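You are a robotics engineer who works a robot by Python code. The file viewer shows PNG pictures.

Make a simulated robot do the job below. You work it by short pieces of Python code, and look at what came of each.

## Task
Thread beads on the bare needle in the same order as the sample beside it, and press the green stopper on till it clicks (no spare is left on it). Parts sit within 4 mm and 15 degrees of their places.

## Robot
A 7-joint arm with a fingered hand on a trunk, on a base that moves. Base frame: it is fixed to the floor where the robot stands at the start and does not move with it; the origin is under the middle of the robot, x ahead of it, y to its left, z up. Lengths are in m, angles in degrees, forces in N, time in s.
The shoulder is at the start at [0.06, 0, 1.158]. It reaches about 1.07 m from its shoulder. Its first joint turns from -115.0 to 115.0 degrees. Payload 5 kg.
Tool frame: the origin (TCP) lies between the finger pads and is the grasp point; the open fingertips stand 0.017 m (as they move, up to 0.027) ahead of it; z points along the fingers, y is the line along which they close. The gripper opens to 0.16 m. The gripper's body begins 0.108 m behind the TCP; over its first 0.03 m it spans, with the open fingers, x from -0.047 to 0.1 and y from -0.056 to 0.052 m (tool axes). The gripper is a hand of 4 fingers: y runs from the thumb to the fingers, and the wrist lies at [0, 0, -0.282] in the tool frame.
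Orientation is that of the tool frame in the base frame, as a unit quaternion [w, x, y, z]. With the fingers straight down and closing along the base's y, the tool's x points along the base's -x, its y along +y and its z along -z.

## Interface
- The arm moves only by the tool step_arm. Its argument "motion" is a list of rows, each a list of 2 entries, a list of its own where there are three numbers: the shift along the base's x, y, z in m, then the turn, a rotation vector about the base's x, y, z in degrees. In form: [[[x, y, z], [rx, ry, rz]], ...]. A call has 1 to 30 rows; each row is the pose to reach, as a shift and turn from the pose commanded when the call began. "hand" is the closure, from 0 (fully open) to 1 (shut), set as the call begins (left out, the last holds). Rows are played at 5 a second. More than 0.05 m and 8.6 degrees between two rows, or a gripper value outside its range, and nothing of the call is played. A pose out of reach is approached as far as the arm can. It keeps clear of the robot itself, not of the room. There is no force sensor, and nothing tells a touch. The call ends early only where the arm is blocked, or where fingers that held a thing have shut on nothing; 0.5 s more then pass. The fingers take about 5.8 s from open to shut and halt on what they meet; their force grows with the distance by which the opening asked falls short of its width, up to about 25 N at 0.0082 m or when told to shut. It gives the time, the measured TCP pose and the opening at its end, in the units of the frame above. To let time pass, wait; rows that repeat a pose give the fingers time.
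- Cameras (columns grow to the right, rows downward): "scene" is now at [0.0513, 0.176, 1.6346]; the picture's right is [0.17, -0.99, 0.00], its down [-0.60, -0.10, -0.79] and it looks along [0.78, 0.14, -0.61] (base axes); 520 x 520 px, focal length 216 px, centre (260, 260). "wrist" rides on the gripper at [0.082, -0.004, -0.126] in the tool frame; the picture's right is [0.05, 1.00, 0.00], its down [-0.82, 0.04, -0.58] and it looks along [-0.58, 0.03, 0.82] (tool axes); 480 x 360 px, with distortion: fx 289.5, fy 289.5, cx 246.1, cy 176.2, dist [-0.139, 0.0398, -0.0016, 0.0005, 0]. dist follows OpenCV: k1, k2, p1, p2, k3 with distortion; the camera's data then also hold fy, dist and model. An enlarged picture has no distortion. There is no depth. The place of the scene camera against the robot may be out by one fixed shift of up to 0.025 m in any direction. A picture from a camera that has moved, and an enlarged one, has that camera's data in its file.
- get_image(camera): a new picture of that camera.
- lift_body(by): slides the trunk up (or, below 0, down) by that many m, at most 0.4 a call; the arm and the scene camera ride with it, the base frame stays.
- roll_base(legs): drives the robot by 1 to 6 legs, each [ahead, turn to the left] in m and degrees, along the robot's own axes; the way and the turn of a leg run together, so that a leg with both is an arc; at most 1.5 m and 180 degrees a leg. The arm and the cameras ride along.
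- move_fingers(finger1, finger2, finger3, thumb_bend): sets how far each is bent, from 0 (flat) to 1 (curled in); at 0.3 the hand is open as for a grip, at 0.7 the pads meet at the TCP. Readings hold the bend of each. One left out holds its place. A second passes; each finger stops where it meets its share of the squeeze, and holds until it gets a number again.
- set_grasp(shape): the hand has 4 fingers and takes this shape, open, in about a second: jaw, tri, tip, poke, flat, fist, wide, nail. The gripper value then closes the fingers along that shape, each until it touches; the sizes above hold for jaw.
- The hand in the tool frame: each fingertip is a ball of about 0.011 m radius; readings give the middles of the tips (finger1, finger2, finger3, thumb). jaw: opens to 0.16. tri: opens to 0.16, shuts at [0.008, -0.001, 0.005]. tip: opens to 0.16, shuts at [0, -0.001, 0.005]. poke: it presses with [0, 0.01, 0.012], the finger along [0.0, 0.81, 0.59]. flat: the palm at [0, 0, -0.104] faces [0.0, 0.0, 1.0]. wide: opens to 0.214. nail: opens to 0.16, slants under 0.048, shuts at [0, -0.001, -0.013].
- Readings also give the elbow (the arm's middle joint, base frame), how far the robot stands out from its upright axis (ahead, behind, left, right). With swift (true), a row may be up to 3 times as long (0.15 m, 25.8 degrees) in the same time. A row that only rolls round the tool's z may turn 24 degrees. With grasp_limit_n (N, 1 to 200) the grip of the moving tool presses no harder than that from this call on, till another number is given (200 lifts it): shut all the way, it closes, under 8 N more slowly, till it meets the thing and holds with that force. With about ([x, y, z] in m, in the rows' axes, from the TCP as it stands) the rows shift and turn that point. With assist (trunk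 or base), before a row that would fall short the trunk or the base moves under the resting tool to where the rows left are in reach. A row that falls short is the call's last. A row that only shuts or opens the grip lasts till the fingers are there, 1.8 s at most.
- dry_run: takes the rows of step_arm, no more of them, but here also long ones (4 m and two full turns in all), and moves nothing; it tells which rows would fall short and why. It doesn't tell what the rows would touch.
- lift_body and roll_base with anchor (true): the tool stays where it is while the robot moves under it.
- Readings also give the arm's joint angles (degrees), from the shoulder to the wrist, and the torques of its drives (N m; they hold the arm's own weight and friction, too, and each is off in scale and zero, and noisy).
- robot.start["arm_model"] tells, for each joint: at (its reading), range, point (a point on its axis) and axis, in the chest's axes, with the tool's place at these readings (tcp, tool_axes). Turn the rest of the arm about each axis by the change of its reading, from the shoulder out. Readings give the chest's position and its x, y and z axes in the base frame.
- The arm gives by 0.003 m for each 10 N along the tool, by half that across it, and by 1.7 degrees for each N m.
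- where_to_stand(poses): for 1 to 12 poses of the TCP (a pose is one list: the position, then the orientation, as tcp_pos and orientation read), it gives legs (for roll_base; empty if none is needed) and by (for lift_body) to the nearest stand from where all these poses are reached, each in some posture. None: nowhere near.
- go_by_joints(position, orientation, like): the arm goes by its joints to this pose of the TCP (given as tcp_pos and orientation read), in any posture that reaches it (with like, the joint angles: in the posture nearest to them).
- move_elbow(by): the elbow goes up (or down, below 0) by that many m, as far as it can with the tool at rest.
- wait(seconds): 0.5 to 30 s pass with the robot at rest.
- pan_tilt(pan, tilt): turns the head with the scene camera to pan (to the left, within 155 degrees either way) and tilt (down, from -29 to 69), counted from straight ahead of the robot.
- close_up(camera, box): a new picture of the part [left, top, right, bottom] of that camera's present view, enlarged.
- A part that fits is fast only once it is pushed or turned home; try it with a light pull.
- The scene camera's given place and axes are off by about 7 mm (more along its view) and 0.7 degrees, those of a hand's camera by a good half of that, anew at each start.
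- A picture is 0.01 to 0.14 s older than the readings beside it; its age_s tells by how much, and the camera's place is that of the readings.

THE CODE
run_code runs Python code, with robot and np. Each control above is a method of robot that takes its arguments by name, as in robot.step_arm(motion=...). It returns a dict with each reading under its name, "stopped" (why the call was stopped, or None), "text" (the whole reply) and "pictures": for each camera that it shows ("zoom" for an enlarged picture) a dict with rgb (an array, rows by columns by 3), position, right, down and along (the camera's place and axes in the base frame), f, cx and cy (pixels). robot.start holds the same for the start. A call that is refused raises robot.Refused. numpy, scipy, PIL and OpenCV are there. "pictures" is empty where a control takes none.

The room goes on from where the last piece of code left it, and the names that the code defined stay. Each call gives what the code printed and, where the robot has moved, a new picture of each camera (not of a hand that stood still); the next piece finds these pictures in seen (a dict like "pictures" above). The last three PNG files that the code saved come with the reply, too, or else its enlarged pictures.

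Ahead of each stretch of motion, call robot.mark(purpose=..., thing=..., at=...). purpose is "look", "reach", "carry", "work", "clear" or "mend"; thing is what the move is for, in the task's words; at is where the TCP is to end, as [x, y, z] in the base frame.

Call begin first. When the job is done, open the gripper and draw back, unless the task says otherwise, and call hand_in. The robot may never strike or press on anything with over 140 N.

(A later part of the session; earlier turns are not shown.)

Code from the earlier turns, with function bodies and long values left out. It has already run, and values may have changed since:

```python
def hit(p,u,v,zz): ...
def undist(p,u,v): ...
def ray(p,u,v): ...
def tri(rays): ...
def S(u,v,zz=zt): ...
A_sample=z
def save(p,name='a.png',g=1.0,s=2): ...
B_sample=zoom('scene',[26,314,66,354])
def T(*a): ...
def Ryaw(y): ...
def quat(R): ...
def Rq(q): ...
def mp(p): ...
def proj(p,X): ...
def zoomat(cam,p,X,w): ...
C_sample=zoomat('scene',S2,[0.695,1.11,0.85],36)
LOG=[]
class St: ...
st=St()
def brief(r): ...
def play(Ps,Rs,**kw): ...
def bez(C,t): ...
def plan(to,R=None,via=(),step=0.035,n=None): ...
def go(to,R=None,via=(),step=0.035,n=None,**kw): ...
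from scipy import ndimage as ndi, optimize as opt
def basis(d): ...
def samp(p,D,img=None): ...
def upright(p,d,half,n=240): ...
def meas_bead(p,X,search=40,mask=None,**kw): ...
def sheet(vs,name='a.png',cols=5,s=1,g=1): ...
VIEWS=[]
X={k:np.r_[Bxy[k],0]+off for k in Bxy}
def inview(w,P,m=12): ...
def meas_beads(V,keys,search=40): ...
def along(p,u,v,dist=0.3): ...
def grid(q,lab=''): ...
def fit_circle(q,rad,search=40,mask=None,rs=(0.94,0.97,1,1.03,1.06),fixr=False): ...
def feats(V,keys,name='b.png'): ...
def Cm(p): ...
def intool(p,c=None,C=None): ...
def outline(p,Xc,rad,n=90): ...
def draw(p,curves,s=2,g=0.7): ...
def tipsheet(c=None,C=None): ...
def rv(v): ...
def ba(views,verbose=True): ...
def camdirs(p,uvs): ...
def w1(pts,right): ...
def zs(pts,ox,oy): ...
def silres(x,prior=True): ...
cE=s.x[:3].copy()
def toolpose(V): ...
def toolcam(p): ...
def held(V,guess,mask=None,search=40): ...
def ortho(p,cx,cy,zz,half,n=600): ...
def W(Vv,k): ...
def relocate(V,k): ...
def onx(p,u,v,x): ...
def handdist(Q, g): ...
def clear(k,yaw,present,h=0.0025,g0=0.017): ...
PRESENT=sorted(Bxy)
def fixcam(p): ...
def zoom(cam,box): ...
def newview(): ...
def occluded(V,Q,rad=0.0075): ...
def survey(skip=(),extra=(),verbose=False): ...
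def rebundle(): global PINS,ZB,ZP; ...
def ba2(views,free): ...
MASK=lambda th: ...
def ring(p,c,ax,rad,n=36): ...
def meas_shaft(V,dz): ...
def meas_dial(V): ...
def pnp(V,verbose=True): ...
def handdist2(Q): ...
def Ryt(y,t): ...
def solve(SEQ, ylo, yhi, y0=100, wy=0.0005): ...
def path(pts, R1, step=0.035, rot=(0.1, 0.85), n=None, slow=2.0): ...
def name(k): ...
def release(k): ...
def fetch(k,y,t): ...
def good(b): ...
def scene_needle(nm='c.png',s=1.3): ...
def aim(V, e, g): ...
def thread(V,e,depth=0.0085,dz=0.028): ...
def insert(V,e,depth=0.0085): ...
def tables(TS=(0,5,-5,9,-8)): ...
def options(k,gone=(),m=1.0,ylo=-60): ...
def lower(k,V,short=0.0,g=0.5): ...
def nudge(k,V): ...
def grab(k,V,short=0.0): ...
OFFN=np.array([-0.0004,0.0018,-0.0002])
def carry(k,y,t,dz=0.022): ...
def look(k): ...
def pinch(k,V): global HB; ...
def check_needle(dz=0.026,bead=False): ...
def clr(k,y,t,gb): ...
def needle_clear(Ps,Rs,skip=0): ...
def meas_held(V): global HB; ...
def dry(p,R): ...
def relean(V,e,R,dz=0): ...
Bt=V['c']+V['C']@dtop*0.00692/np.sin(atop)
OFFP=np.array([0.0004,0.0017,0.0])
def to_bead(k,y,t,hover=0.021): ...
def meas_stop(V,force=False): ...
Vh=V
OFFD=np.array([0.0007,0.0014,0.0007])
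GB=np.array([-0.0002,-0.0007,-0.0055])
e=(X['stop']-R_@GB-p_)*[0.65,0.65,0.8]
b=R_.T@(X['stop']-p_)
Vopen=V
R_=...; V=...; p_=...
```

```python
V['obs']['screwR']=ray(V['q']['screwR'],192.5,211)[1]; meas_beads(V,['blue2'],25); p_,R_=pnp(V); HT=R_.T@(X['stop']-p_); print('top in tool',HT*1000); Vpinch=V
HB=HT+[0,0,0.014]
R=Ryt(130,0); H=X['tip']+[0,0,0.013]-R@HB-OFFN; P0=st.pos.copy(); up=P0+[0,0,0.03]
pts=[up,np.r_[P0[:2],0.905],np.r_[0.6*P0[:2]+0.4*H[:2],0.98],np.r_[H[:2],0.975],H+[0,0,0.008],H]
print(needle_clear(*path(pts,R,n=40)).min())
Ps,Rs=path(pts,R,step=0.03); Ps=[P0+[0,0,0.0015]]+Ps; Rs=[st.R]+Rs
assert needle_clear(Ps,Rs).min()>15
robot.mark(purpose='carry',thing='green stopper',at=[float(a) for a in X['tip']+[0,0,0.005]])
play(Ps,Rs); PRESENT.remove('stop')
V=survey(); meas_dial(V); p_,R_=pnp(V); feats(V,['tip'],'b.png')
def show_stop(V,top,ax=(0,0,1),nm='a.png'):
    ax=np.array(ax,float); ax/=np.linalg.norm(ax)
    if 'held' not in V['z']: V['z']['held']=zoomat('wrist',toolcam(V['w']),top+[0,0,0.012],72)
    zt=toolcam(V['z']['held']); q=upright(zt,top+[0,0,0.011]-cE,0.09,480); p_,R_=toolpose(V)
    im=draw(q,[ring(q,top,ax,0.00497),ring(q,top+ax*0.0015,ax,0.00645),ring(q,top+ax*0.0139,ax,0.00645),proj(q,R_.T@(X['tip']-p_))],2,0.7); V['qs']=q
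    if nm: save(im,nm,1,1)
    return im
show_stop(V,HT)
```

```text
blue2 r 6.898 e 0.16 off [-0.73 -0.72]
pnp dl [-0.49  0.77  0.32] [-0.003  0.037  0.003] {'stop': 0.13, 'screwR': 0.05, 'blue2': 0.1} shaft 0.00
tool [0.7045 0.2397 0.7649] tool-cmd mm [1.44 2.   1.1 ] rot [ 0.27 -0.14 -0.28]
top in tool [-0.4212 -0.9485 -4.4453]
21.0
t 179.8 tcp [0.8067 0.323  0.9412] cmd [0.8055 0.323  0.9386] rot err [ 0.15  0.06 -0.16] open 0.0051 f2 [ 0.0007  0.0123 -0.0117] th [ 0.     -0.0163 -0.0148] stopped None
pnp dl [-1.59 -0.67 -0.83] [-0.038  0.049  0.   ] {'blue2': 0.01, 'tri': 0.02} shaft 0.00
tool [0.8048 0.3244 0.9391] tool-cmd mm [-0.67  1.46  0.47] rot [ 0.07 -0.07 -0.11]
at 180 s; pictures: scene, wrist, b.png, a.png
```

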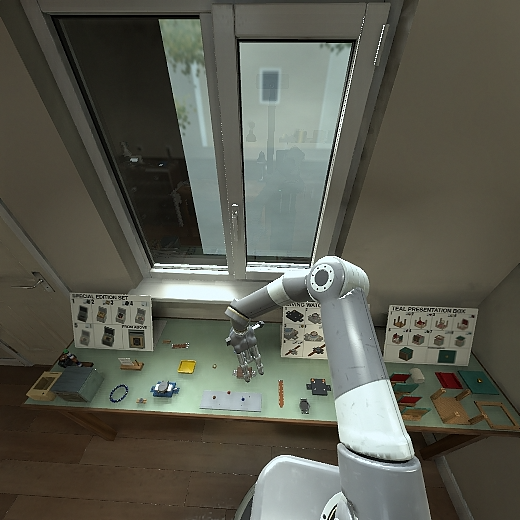

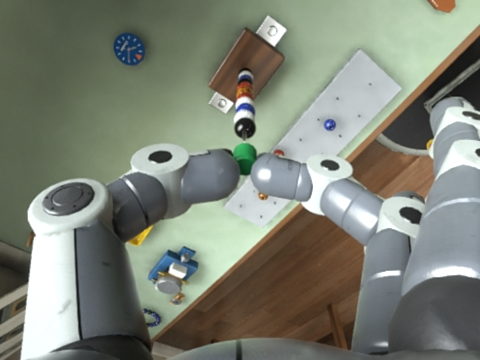

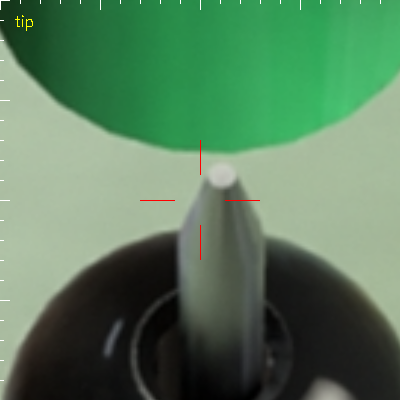

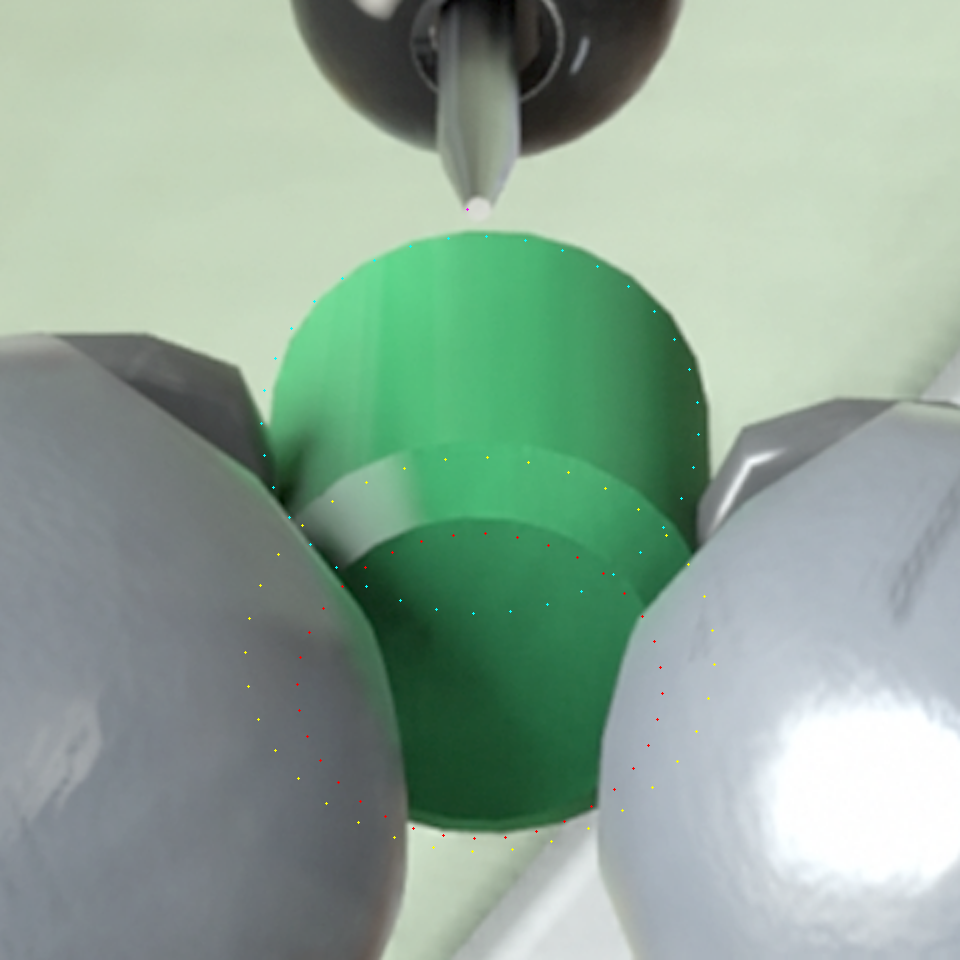

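```python
V['obs']['tip']=ray(V['q']['tip'],222,175)[1]; p_,R_=pnp(V); Vhov=V
qs=V['qs']
PTS=[(0.0139,0.00645,[(273,400),(290,340),(330,292),(385,255),(440,236),(490,231),(540,235),(600,257),(655,300),(693,355),(708,410)]),
(0.0015,0.00645,[(320,503),(360,473),(410,451),(490,441),(560,451),(620,478),(670,524),(440,828),(490,832),(550,825)]),
(0,0.00497,[(360,557),(410,529),(490,518),(560,536),(610,569),(635,598),(430,813),(490,820),(550,810)])]
def sres(x):
    top=x[:3]; ax=np.array([x[3],x[4],1.]); ax/=np.linalg.norm(ax); o=[]
    for h,rad,pp in PTS:
        for u,v in pp:
            c,d=ray(qs,u/2,v/2); Q=c+d*((top+ax*h-c)@ax)/(d@ax); o.append((np.linalg.norm(Q-top-ax*h)-rad)/0.00007)
    return np.r_[o,(x[2]-HT[2])/0.0004]
s=opt.least_squares(sres,np.r_[HT,0,0],x_scale=1e-3); print(s.x[:3]*1000,np.degrees(s.x[3:]),s.cost)
AX=np.r_[s.x[3:],1]; HT2=s.x[:3].copy(); HB=HT2+AX*0.0139; print('bottom',HB*1000,'tip in tool',R_.T@(X['tip']-p_)*1000)
Q=X['tip']-[0,0,0.0175]; V['z']['top']=zoomat('wrist',V['w'],Q,72); d,a,e,vis=meas_bead(W(V,'top'),Q,25)
Bt2=V['c']+d*(Q[2]-V['c'][2])/d[2]; print('top bead',(Bt2-X['tip'])*1000,(Bt-X['tip'])*1000,np.sin(a)*np.linalg.norm(Bt2-V['c'])); X['top']=Bt2
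q0=upright(toolcam(Vpinch['z']['stop']),HT+[0,0,0.011]-cE,0.09,480)
cs=lambda q:[ring(q,HT2,AX,0.00497),ring(q,HT2+AX*0.0015,AX,0.00645),ring(q,HT2+AX*0.0139,AX,0.00645)]
sheet([draw(q0,cs(q0),1.6),draw(qs,cs(qs),1.6)],'a.png',2)
```

```text
pnp dl [-1.11 -0.3  -0.84] [-0.094  0.119  0.026] {'blue2': 0.01, 'tri': 0.03, 'tip': 0.03} shaft 0.00
tool [0.8051 0.3247 0.9391] tool-cmd mm [-0.37  1.68  0.46] rot [ 0.02  0.   -0.08]
[-0.9394 -0.8886 -2.8054] [-0.71    1.0497] 22.353792571469256
bottom [-1.1117 -0.6339 11.0946] tip in tool [-0.5238 -0.9963 23.2147]
top bead [  0.0611  -0.4742 -17.5   ] [  0.0506  -0.4218 -17.4735] 0.006917517429804918
at 180 s; pictures: a.png
```

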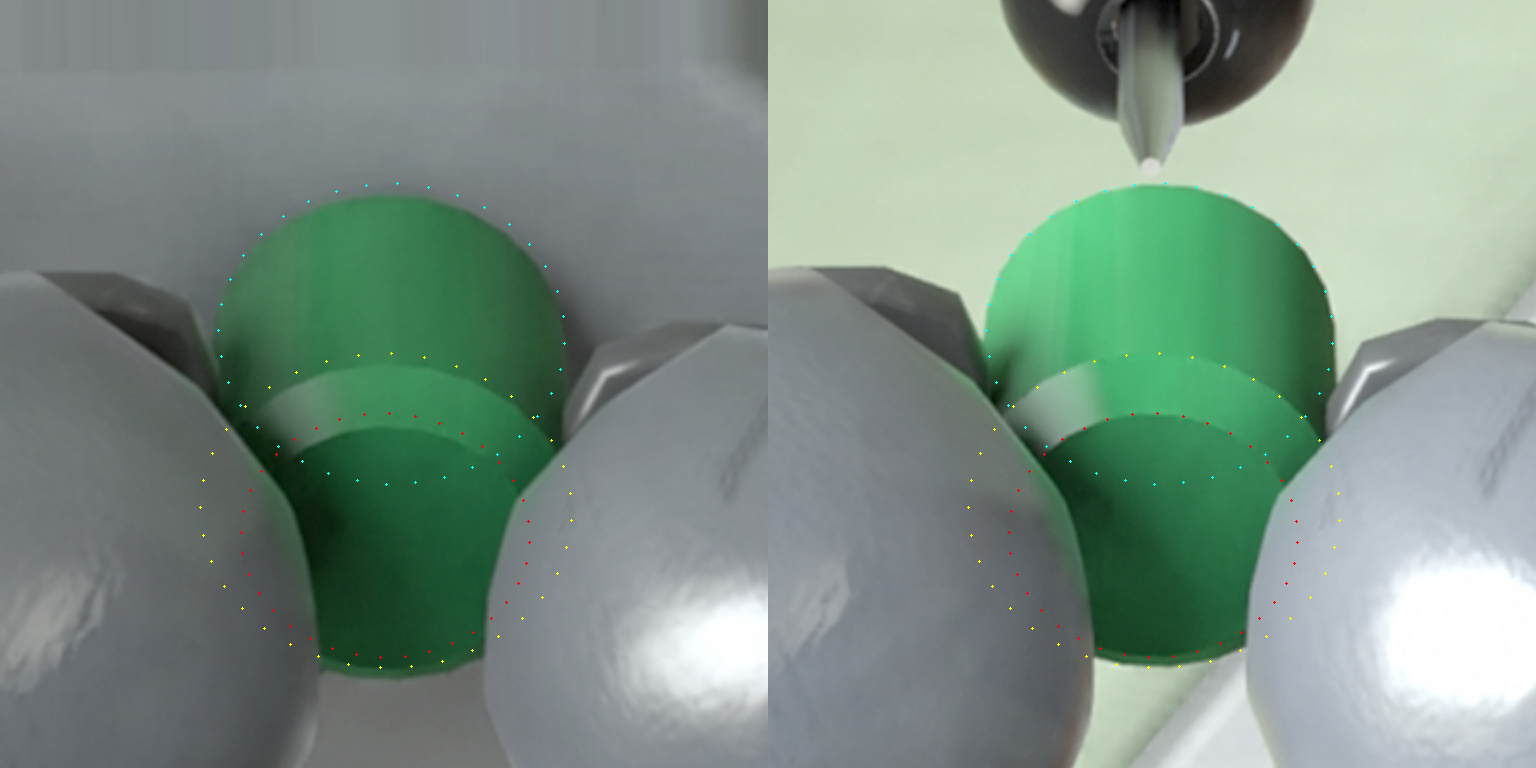

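```python
HT=np.array([-0.0003,-0.00089,-0.0038]); AX=np.array([-0.004,0.018,1]); HB=HT+AX*0.0139
def check_stop(nm='a.png',lo=185,hi=355):
    V=survey(); meas_dial(V); pnp(V,False)
    V['z']['top']=zoomat('wrist',V['w'],X['top'],72); zw=W(V,'top'); d0=X['top']-V['c']; q=upright(zw,d0,0.00692/np.linalg.norm(d0)*2.2,264)
    x,E,ee=fit_circle(q,60,14,lambda th:(th>lo)&(th<hi),rs=(1,),fixr=True)
    if ee<0.6: V['obs']['top']=Cm(V['w'])@V['C'].T@ray(q,x[0],x[1])[1]
    p_,R_=pnp(V); e=p_+R_@HB-X['tip']; print('bottom - tip mm (if not slipped)',np.round(e*1000,2),'torques',st.r['joint torques'])
    im=show_stop(V,HT,AX,None); save(im,nm,1,0.8)
    return V,e
e=p_+R_@HB-X['tip']; print(e*1000, st.r['joint torques'])
OFFI=np.array([-0.0007,0.0017,0])
d=np.r_[aim(V,e,0.5)-st.pos[:2],0.0013-e[2]]
go(st.pos+d,n=3)
V,e=check_stop()
```

```text
[-0.1644 -0.3616 13.1146] [-0.38, -25.71, 9.68, -5.16, -0.04, -0.08, 0.07]
t 180.8 tcp [0.8073 0.3234 0.9298] cmd [0.8058 0.3233 0.9268] rot err [ 0.16 -0.2  -0.05] open 0.0051 f2 [ 0.0007  0.0123 -0.0117] th [ 0.     -0.0163 -0.0148] stopped None
pnp dl [-1.24  0.89 -0.35] [-0.01  0.04  0.  ] {'blue2': 0.01, 'tri': 0.02, 'top': 0.02} shaft 0.00
tool [0.8053 0.3243 0.9278] tool-cmd mm [-0.46  0.93  1.  ] rot [ 0.05 -0.1  -0.02]
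bottom - tip mm (if not slipped) [ 0.09 -0.75  1.84] torques [0.32, -25.03, 9.74, -4.95, 0.11, -0.01, 0.02]
at 181 s; pictures: scene, wrist, a.png
```

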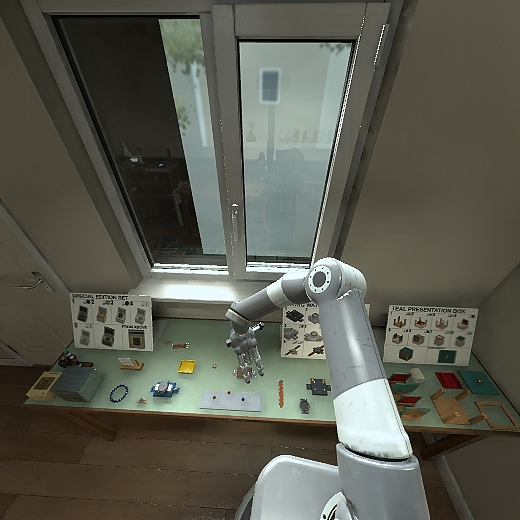

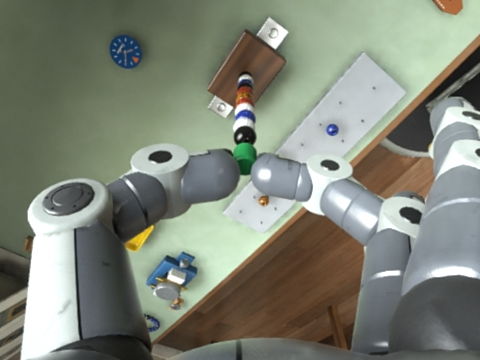

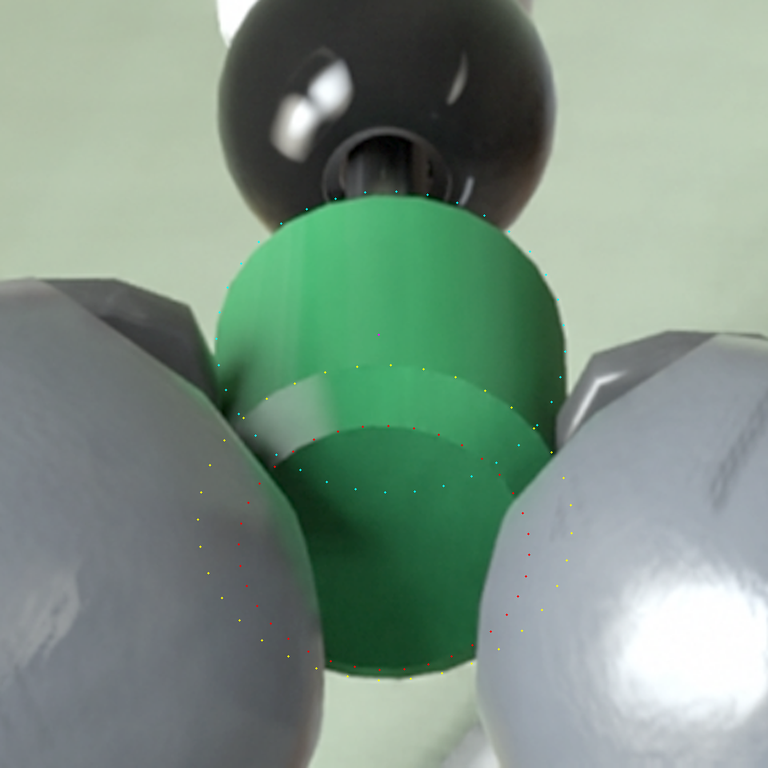

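```python
P0=np.r_[aim(V,e,0.45),st.pos[2]]; L=e[2]+0.0037
play([P0-[0,0,L*a] for a in (0.2,0.6,1)],[st.R]*3)
V,e=check_stop()
```

```text
t 181.8 tcp [0.8077 0.3236 0.9227] cmd [0.8058 0.3237 0.9213] rot err [ 0.15  0.06 -0.05] open 0.0051 f2 [ 0.0007  0.0123 -0.0117] th [ 0.     -0.0163 -0.0148] stopped None
pnp dl [ 1.06  0.02 -0.73] [-0.017  0.035  0.042] {'blue2': 0.02, 'tri': 0.02, 'top': 0.04} shaft 0.00
tool [0.8057 0.3252 0.9211] tool-cmd mm [-0.06  1.48 -0.14] rot [ 0.02 -0.06 -0.03]
bottom - tip mm (if not slipped) [ 0.5   0.2  -4.84] torques [0.83, -24.86, 9.8, -5.3, 0.06, 0.06, 0.01]
at 182 s; pictures: scene, wrist, a.png
```

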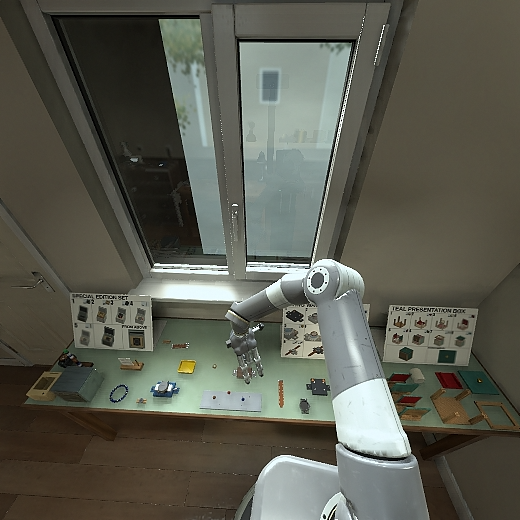

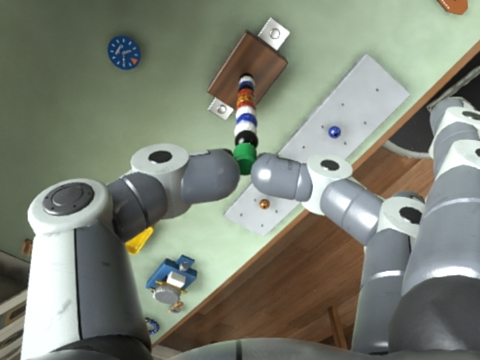

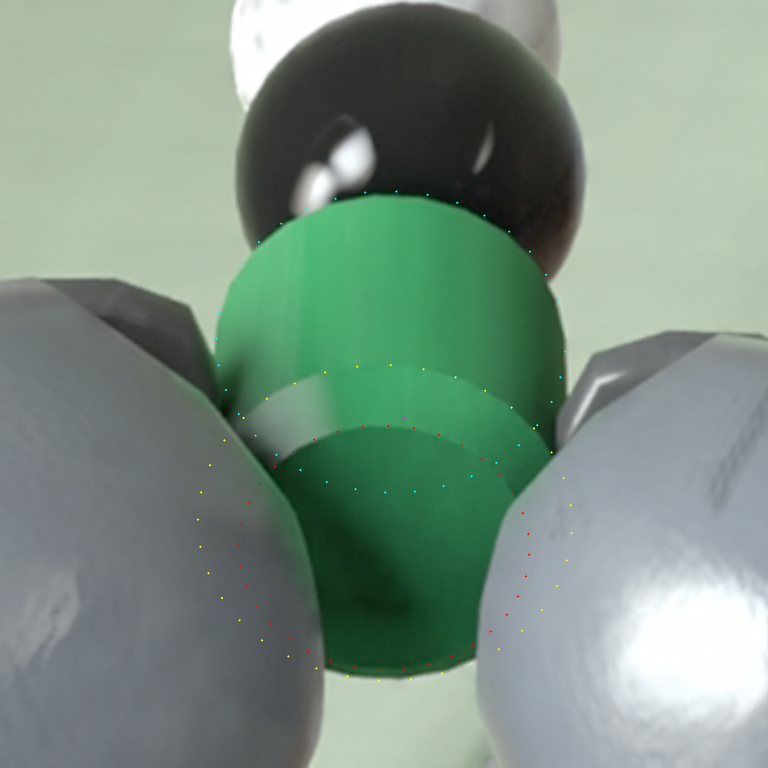

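```python
robot.mark(purpose='work',thing='green stopper',at=[0.8055,0.3245,0.912])
P0=st.pos+[-0.0002,0,0]
play([P0-[0,0,a] for a in (0.001,0.003,0.0055,0.0075)],[st.R]*4,hand=1.0,grasp_limit_n=14)
V,e=check_stop(lo=195,hi=345)
```

```text
t 182.8 tcp [0.8074 0.3241 0.9178] cmd [0.8056 0.3237 0.9138] rot err [ 0.16 -0.2  -0.31] open 0.0039 f2 [ 0.0007  0.0123 -0.0117] th [ 0.     -0.0163 -0.0148] stopped None
pnp dl [-1.32  0.45 -0.29] [ 0.023  0.185 -0.077] {'amber1': 0.02, 'blue2': 0.03, 'tri': 0.04, 'top': 0.01} shaft 0.00
tool [0.8056 0.3251 0.9168] tool-cmd mm [0.   1.34 3.05] rot [ 0.06 -0.16 -0.05]
bottom - tip mm (if not slipped) [ 0.38  0.06 -9.15] torques [-1.77, -22.82, 9.17, -4.58, 0.04, -0.72, 0.09]
at 183 s; pictures: scene, wrist, a.png
```

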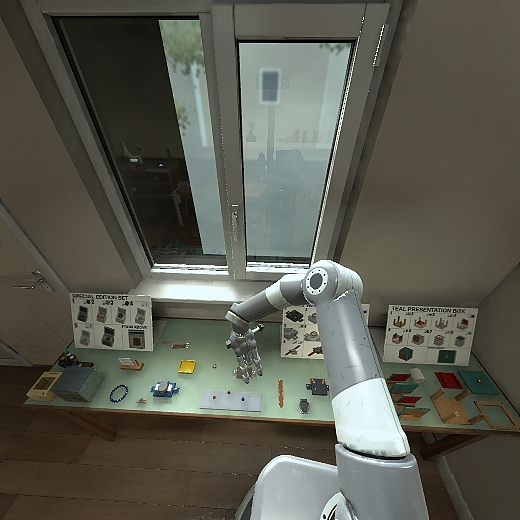

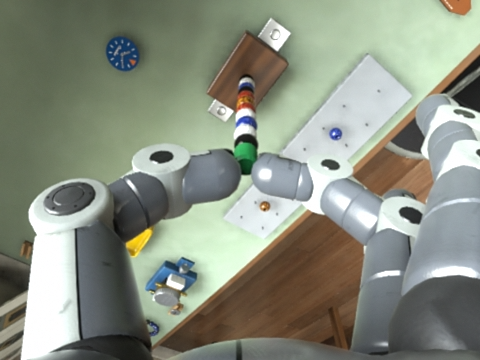

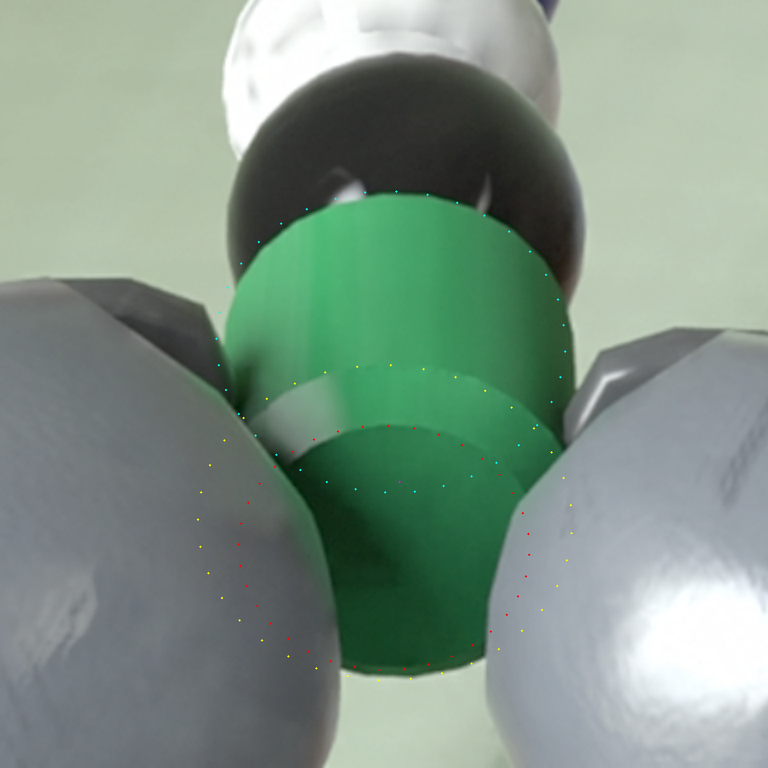

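```python
P0=st.pos.copy()
play([P0-[0,0,a] for a in (0.0012,0.0025,0.0035)],[st.R]*3)
V,e=check_stop(lo=200,hi=340)
```

```text
t 183.7 tcp [0.808  0.3232 0.917 ] cmd [0.8056 0.3237 0.9103] rot err [ 0.26 -0.25 -0.16] open 0.0061 f2 [-0.0002  0.0131 -0.0123] th [ 0.0003 -0.0144 -0.0154] stopped None
pnp dl [-0.02  0.55 -1.14] [-0.023  0.036  0.021] {'blue2': 0.01, 'tri': 0.03, 'top': 0.03} shaft 0.00
tool [0.8059 0.3254 0.9159] tool-cmd mm [0.33 1.66 5.66] rot [ 0.14 -0.28 -0.1 ]
bottom - tip mm (if not slipped) [  0.73   0.39 -10.03] torques [-2.37, -19.11, 8.24, -2.68, 0.22, -0.73, 0.09]
at 184 s; pictures: scene, wrist, a.png
```

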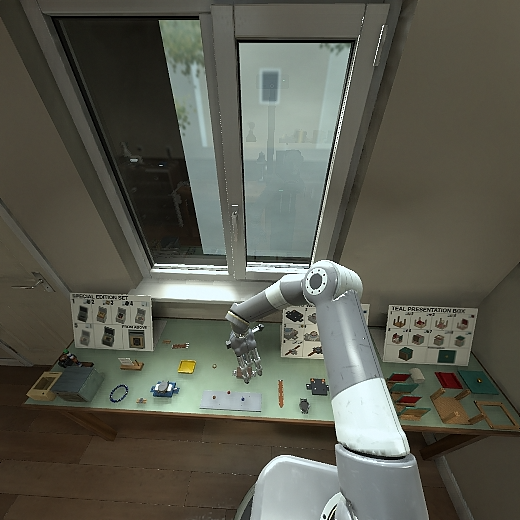

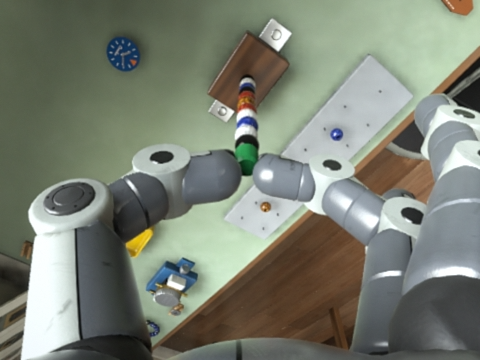

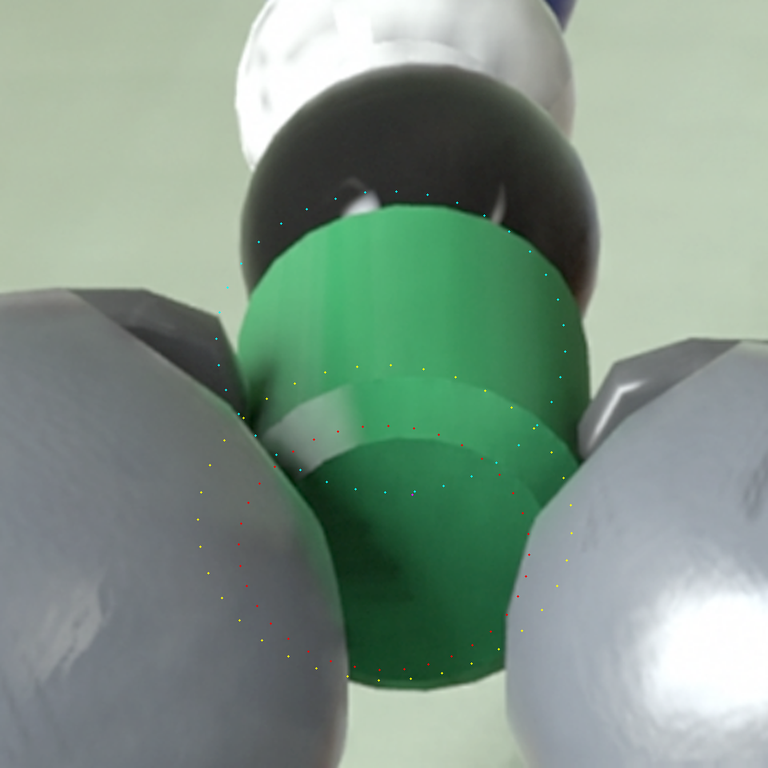

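```python
Vp2=V
ims=[]; SQ=[]
for z in (A_sample,B_sample,C_sample):
    Q=np.array([0.6945,1.110,0.9135]) if z is not C_sample else hit(C_sample,312/2,299/2,0.9135)
    q=upright(z,Q-z['position'],0.027/np.linalg.norm(Q-z['position']),1000); SQ.append(q); print(np.degrees(np.arcsin(-q['along'][2])))
    im=np.clip((q['rgb'][:,280:720]/255.)**0.6*255,0,255).astype(np.uint8).copy()
    for t in range(0,1000,20): im[t,:(14 if t%100==0 else 6)]=255
    ims.append(im)
sheet(ims,'a.png',3)
```

```text
32.45082773947342
35.84949076826156
42.64877013241042
at 184 s; pictures: a.png
```

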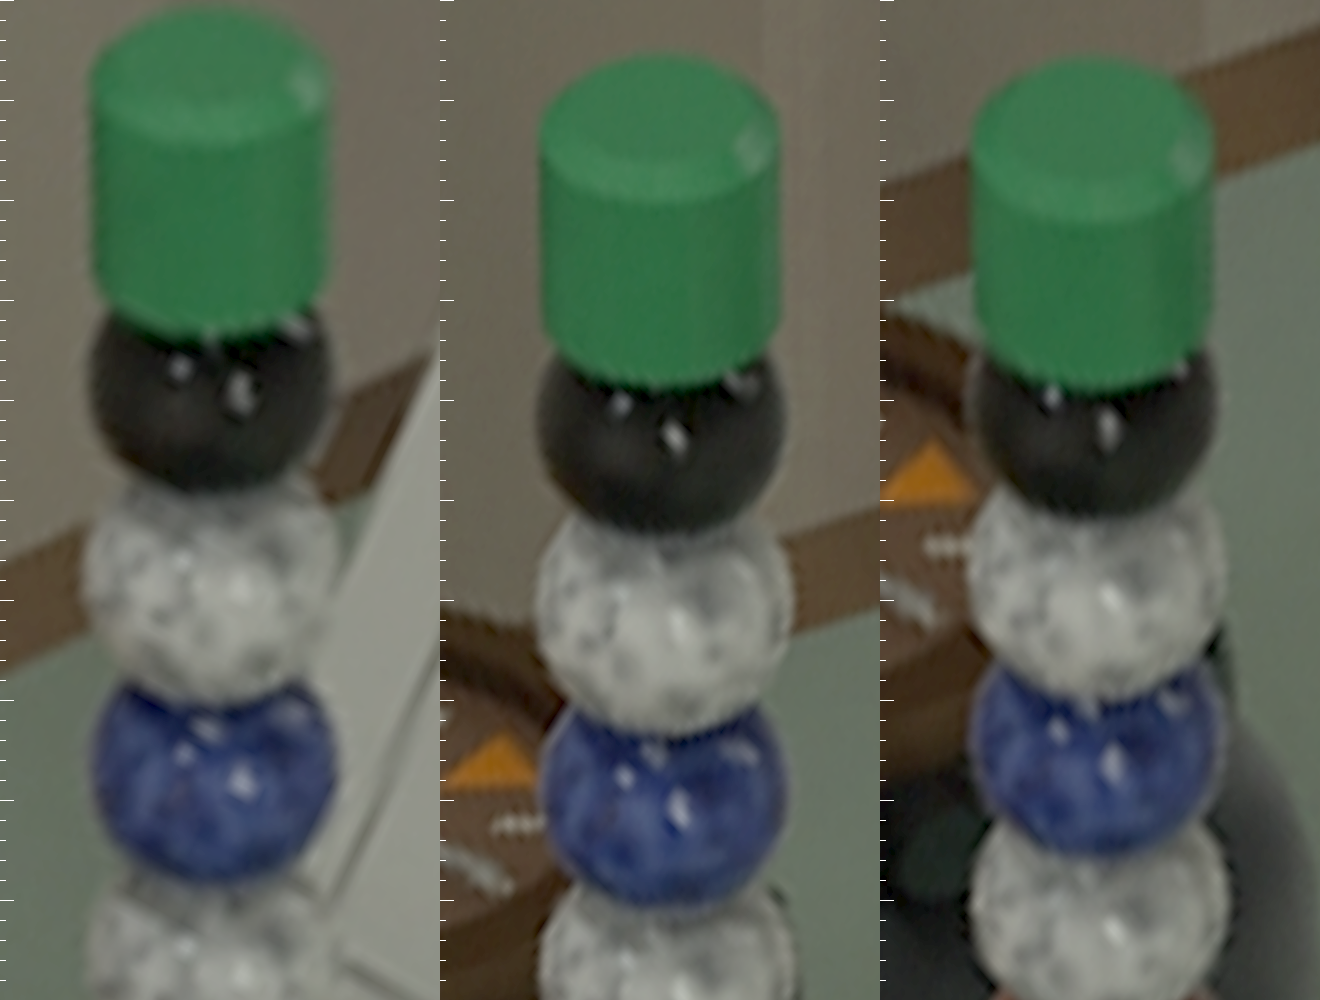

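```python
P0=st.pos+[-0.0003,-0.0005,0]
play([P0-[0,0,a] for a in (0.001,0.0025,0.004)],[st.R]*3,hand=1.0,grasp_limit_n=22)
V,e=check_stop(lo=200,hi=340)
```

```text
t 184.6 tcp [0.8081 0.3232 0.9166] cmd [0.8053 0.3232 0.9063] rot err [ 0.32 -0.4  -0.16] open 0.0061 f2 [-0.0002  0.0127 -0.0131] th [ 0.0003 -0.0144 -0.0154] stopped None
pnp dl [-0.08  0.55 -1.12] [-0.006  0.03   0.028] {'blue2': 0.01, 'tri': 0.02, 'top': 0.02} shaft 0.00
tool [0.806  0.3254 0.9156] tool-cmd mm [0.73 2.2  9.29] rot [ 0.25 -0.39 -0.11]
bottom - tip mm (if not slipped) [  0.85   0.45 -10.4 ] torques [-3.02, -15.18, 6.59, -2.58, 0.13, -1.12, 0.11]
at 185 s; pictures: scene, wrist, a.png
```

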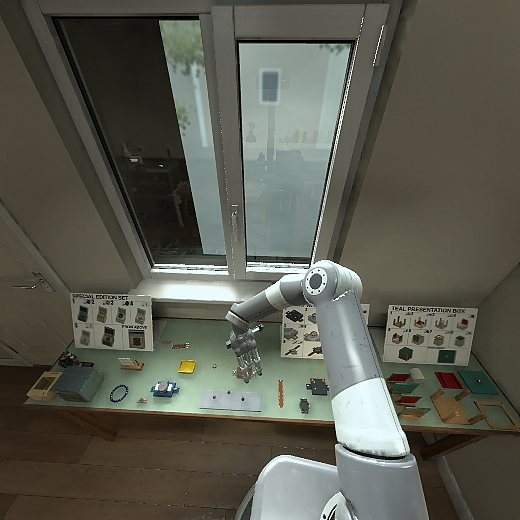

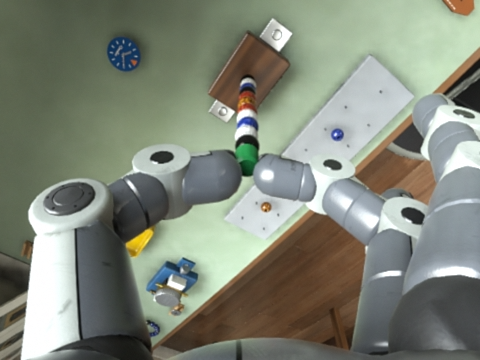

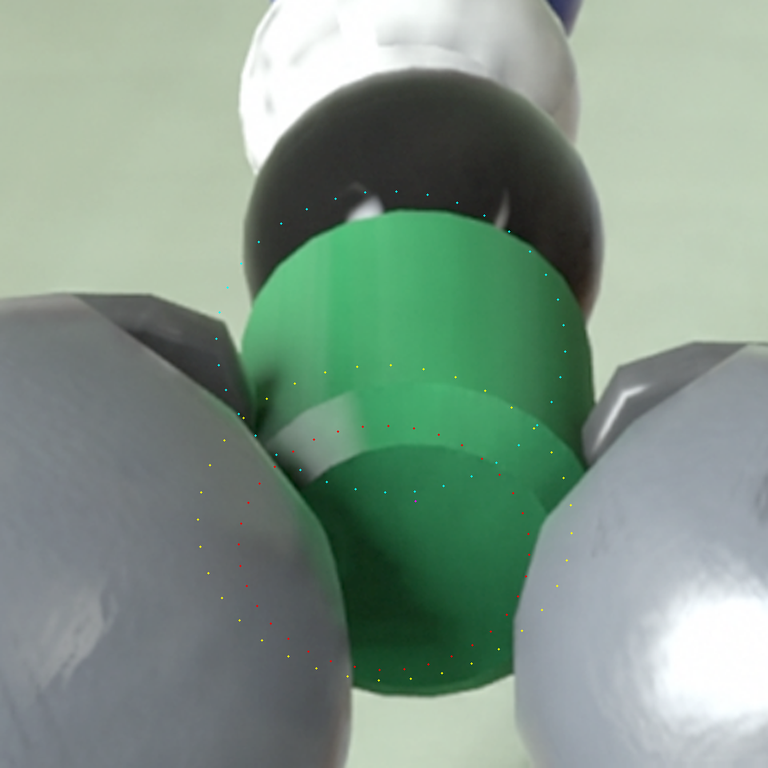

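```python
xy=np.array([0.8055,0.3234])
play([np.r_[xy,z_] for z_ in (0.910,0.914,0.9168,0.9186)],[st.R]*4,hand=1.0,grasp_limit_n=8)
V,e=check_stop(lo=200,hi=340)
```

```text
t 185.7 tcp [0.8053 0.3238 0.9197] cmd [0.8055 0.3234 0.9186] rot err [ 0.21 -0.1  -0.16] open 0.0038 f2 [-0.0006  0.0119 -0.0116] th [-0.0004 -0.0157 -0.0137] stopped None
pnp dl [-0.52  0.21 -0.74] [-0.058  0.028  0.052] {'blue2': 0.03, 'tri': 0.03, 'top': 0.03} shaft 0.00
tool [0.8054 0.3249 0.917 ] tool-cmd mm [-0.1   1.53 -1.58] rot [ 0.05 -0.1  -0.07]
bottom - tip mm (if not slipped) [ 0.17 -0.09 -8.95] torques [-2.05, -25.63, 11.68, -4.33, 0.47, -0.1, 0.08]
at 186 s; pictures: scene, wrist, a.png
```

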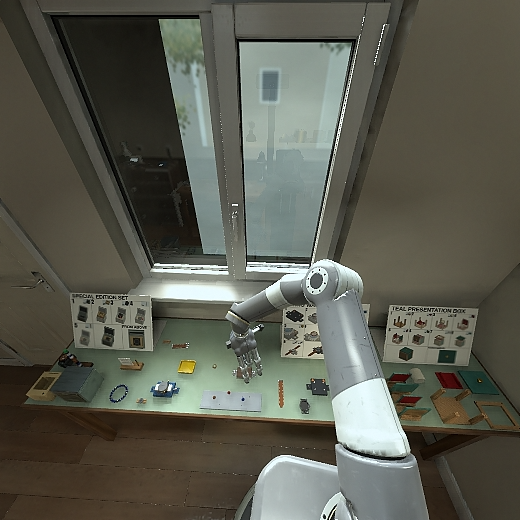

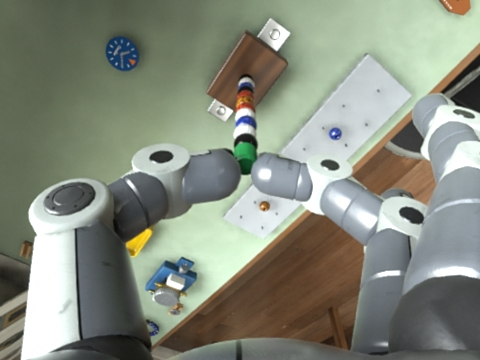

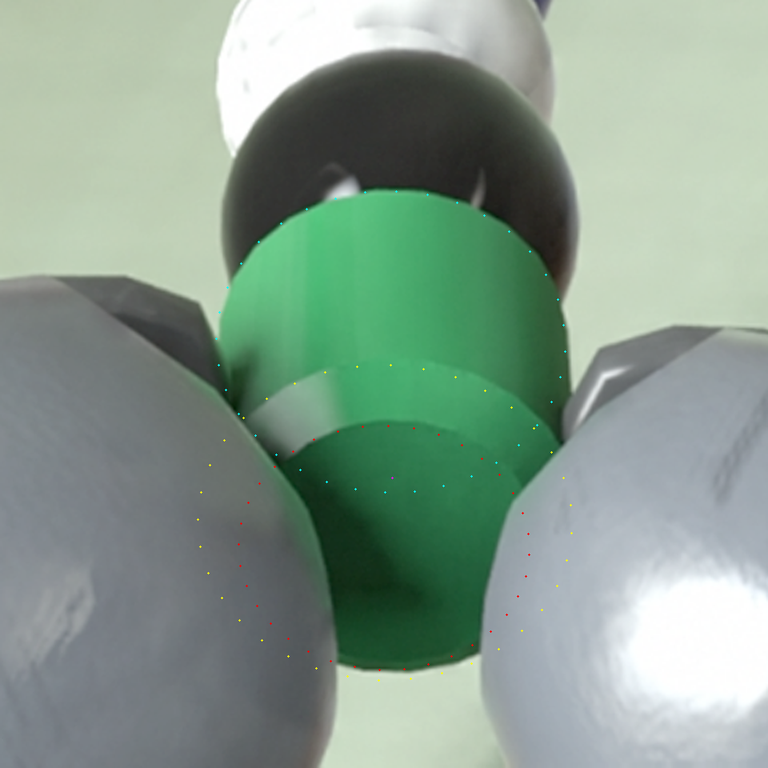

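```python
play([st.pos+[0,0,0.0015]],[st.R])
V,e=check_stop(lo=200,hi=340)
```

```text
t 186.3 tcp [0.8065 0.3226 0.9213] cmd [0.8055 0.3234 0.9201] rot err [ 0.36 -0.04 -0.16] open 0.0034 f2 [ 0.0001  0.0124 -0.0109] th [-0.0004 -0.0157 -0.0137] stopped None
pnp dl [-0.35 -0.4  -1.15] [-0.012  0.013  0.018] {'blue2': 0.01, 'tri': 0.01, 'top': 0.01} shaft 0.00
tool [0.8047 0.325  0.9204] tool-cmd mm [-0.79  1.57  0.31] rot [ 0.09 -0.14 -0.03]
bottom - tip mm (if not slipped) [-0.52 -0.05 -5.55] torques [-1.24, -24.84, 10.05, -5.39, 0.19, 0.12, -0.02]
at 186 s; pictures: scene, wrist, a.png
```

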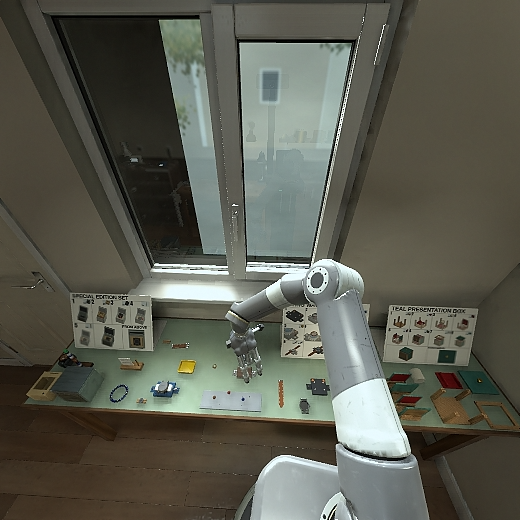

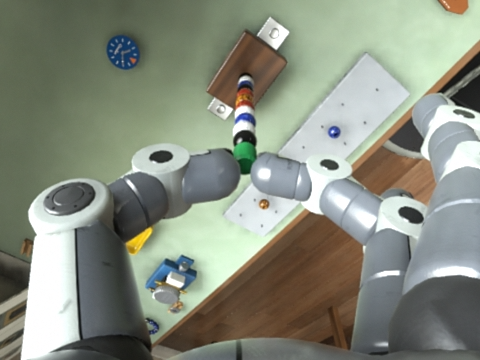

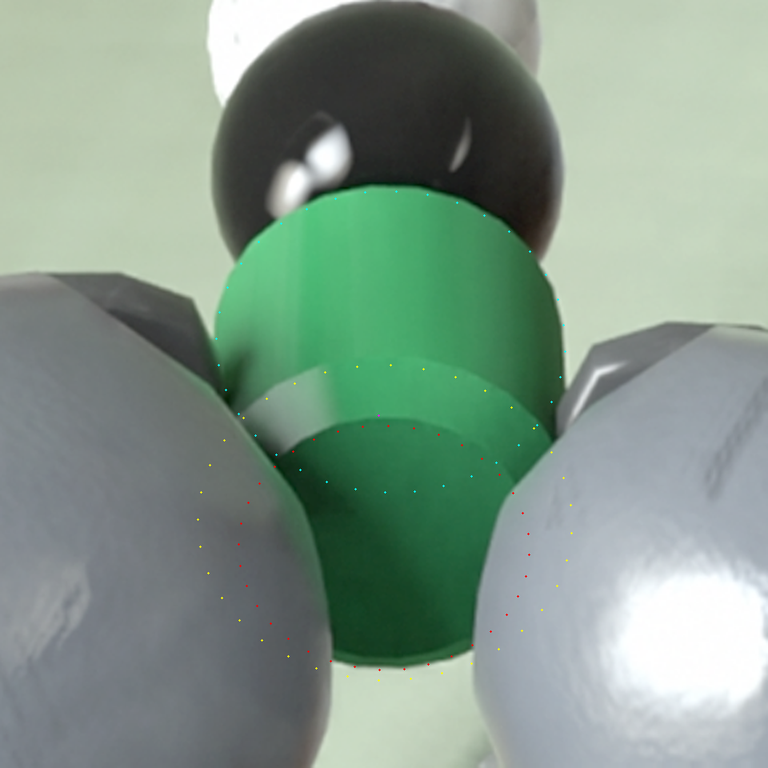

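```python
AM=robot.start['arm_model']
def jac(qd):
    R=np.eye(3); t=np.zeros(3); ax=[];pt=[]
    for a,p,q0,q in zip(AM['axis'],AM['point'],AM['at'],qd):
        a=R@np.array(a); p=R@np.array(p)+t; ax.append(a); pt.append(p); Ri=rv(a*np.radians(q-q0)); R=Ri@R; t=Ri@(t-p)+p
    tcp=R@np.array(AM['tcp'])+t
    return np.array([np.cross(a,tcp-p) for a,p in zip(ax,pt)])
L_=LOG[-8:]; free=np.mean([L_[i][2]['joint torques'] for i in (0,1,2,7)],0); wt=1/np.array([.4,.4,.3,.25,.08,.1,.1])
for (c,R,rr,kw),Vv in zip(L_,VIEWS[-8:]):
    J=jac(rr['joint angles']); F=np.linalg.lstsq(J*wt[:,None],(np.array(rr['joint torques'])-free)*wt,rcond=None)[0]
    print(rr['t'],'force on stopper',np.round(F,1),'tool-cmd',np.round((toolpose(Vv)[0]-c)*1000,1))
```

```text
179.8 force on stopper [0.4 0.1 0.1] tool-cmd [-0.4  1.7  0.5]
180.8 force on stopper [-0.1 -0.1 -0.3] tool-cmd [-0.5  0.9  1. ]
181.8 force on stopper [ 0.2 -0.3 -0.1] tool-cmd [-0.1  1.5 -0.1]
182.8 force on stopper [ 0.7  2.7 -6.9] tool-cmd [0.  1.3 3. ]
183.7 force on stopper [ -0.5   3.3 -13.6] tool-cmd [0.3 1.7 5.7]
184.6 force on stopper [  0.9   4.8 -22.6] tool-cmd [0.7 2.2 9.3]
185.7 force on stopper [-2.3  1.6  2.4] tool-cmd [-0.1  1.5 -1.6]
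186.3 force on stopper [-0.5  0.3  0.3] tool-cmd [-0.8  1.6  0.3]
at 186 s; pictures: none, as the robot has not moved
```

```python
FREE=free
def force(rr=None):
    rr=rr or st.r; J=jac(rr['joint angles']); return np.linalg.lstsq(J*wt[:,None],(np.array(rr['joint torques'])-FREE)*wt,rcond=None)[0]
def gap(V):
    # picture distance (mm) from the top bead's near edge to the stopper's lower rim, and their sideways offset
    zw=W(V,'top'); d0=X['top']+[0,0,0.004]-V['c']; q=upright(zw,d0,0.012/np.linalg.norm(d0),600); im=q['rgb'].astype(float)
    g=ndi.gaussian_filter(im[...,1]-0.5*(im[...,0]+im[...,2]),1); m=(g>0.28*im[...,1])&(g>18); lab,n=ndi.label(m); m=lab==np.argmax(np.bincount(lab.ravel())[1:])+1
    us=np.arange(200,401,5); vs_=np.array([np.nonzero(m[:,u])[0].max() for u in us]); co=np.polyfit(us-300,vs_,2); u0=-co[1]/2/co[0]; v0=np.polyval(co,u0)
    if 'top' in V['obs']: cb=proj(q,V['c']+V['C']@Cm(V['w']).T@V['obs']['top'])
    else: cb=proj(q,X['top'])
    return np.round([(cb[1]-v0)*0.04+6.92,(300+u0-cb[0])*0.04],2)
print([tuple(gap(Vv)) for Vv in VIEWS[-7:]])
robot.mark(purpose='work',thing='green stopper',at=[0.8055,0.3245,0.916])
P0=st.pos+[0.0002,0,0]
play([P0+[0,0,a] for a in (0.003,0.0065,0.0085)],[st.R]*3)
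V,e=check_stop(); print('F',np.round(force(),1),'gap',gap(V))
```

```text
[(np.float64(10.25), np.float64(-0.08)), (np.float64(7.49), np.float64(0.79)), (np.float64(5.44), np.float64(0.31)), (np.float64(5.46), np.float64(0.28)), (np.float64(5.49), np.float64(0.25)), (np.float64(5.46), np.float64(0.24)), (np.float64(7.23), np.float64(-0.09))]
t 187.2 tcp [0.8047 0.3224 0.9305] cmd [0.8057 0.3234 0.9286] rot err [ 0.36 -0.04 -0.16] open 0.0034 f2 [ 0.0001  0.0124 -0.0109] th [-0.0004 -0.0157 -0.0137] stopped None
pnp dl [ 0.07  1.3  -1.25] [-0.076  0.059  0.027] {'blue2': 0.02, 'tri': 0.04, 'top': 0.06} shaft 0.00
tool [0.8045 0.3248 0.9292] tool-cmd mm [-1.16  1.38  0.56] rot [ 0.12 -0.12 -0.08]
bottom - tip mm (if not slipped) [-0.7  -0.22  3.2 ] torques [-0.09, -24.4, 9.55, -5.32, 0.12, 0.15, 0.03]
F [-0.1 -0.3 -0.7] gap [11.39 -0.3 ]
at 187 s; pictures: scene, wrist, a.png
```

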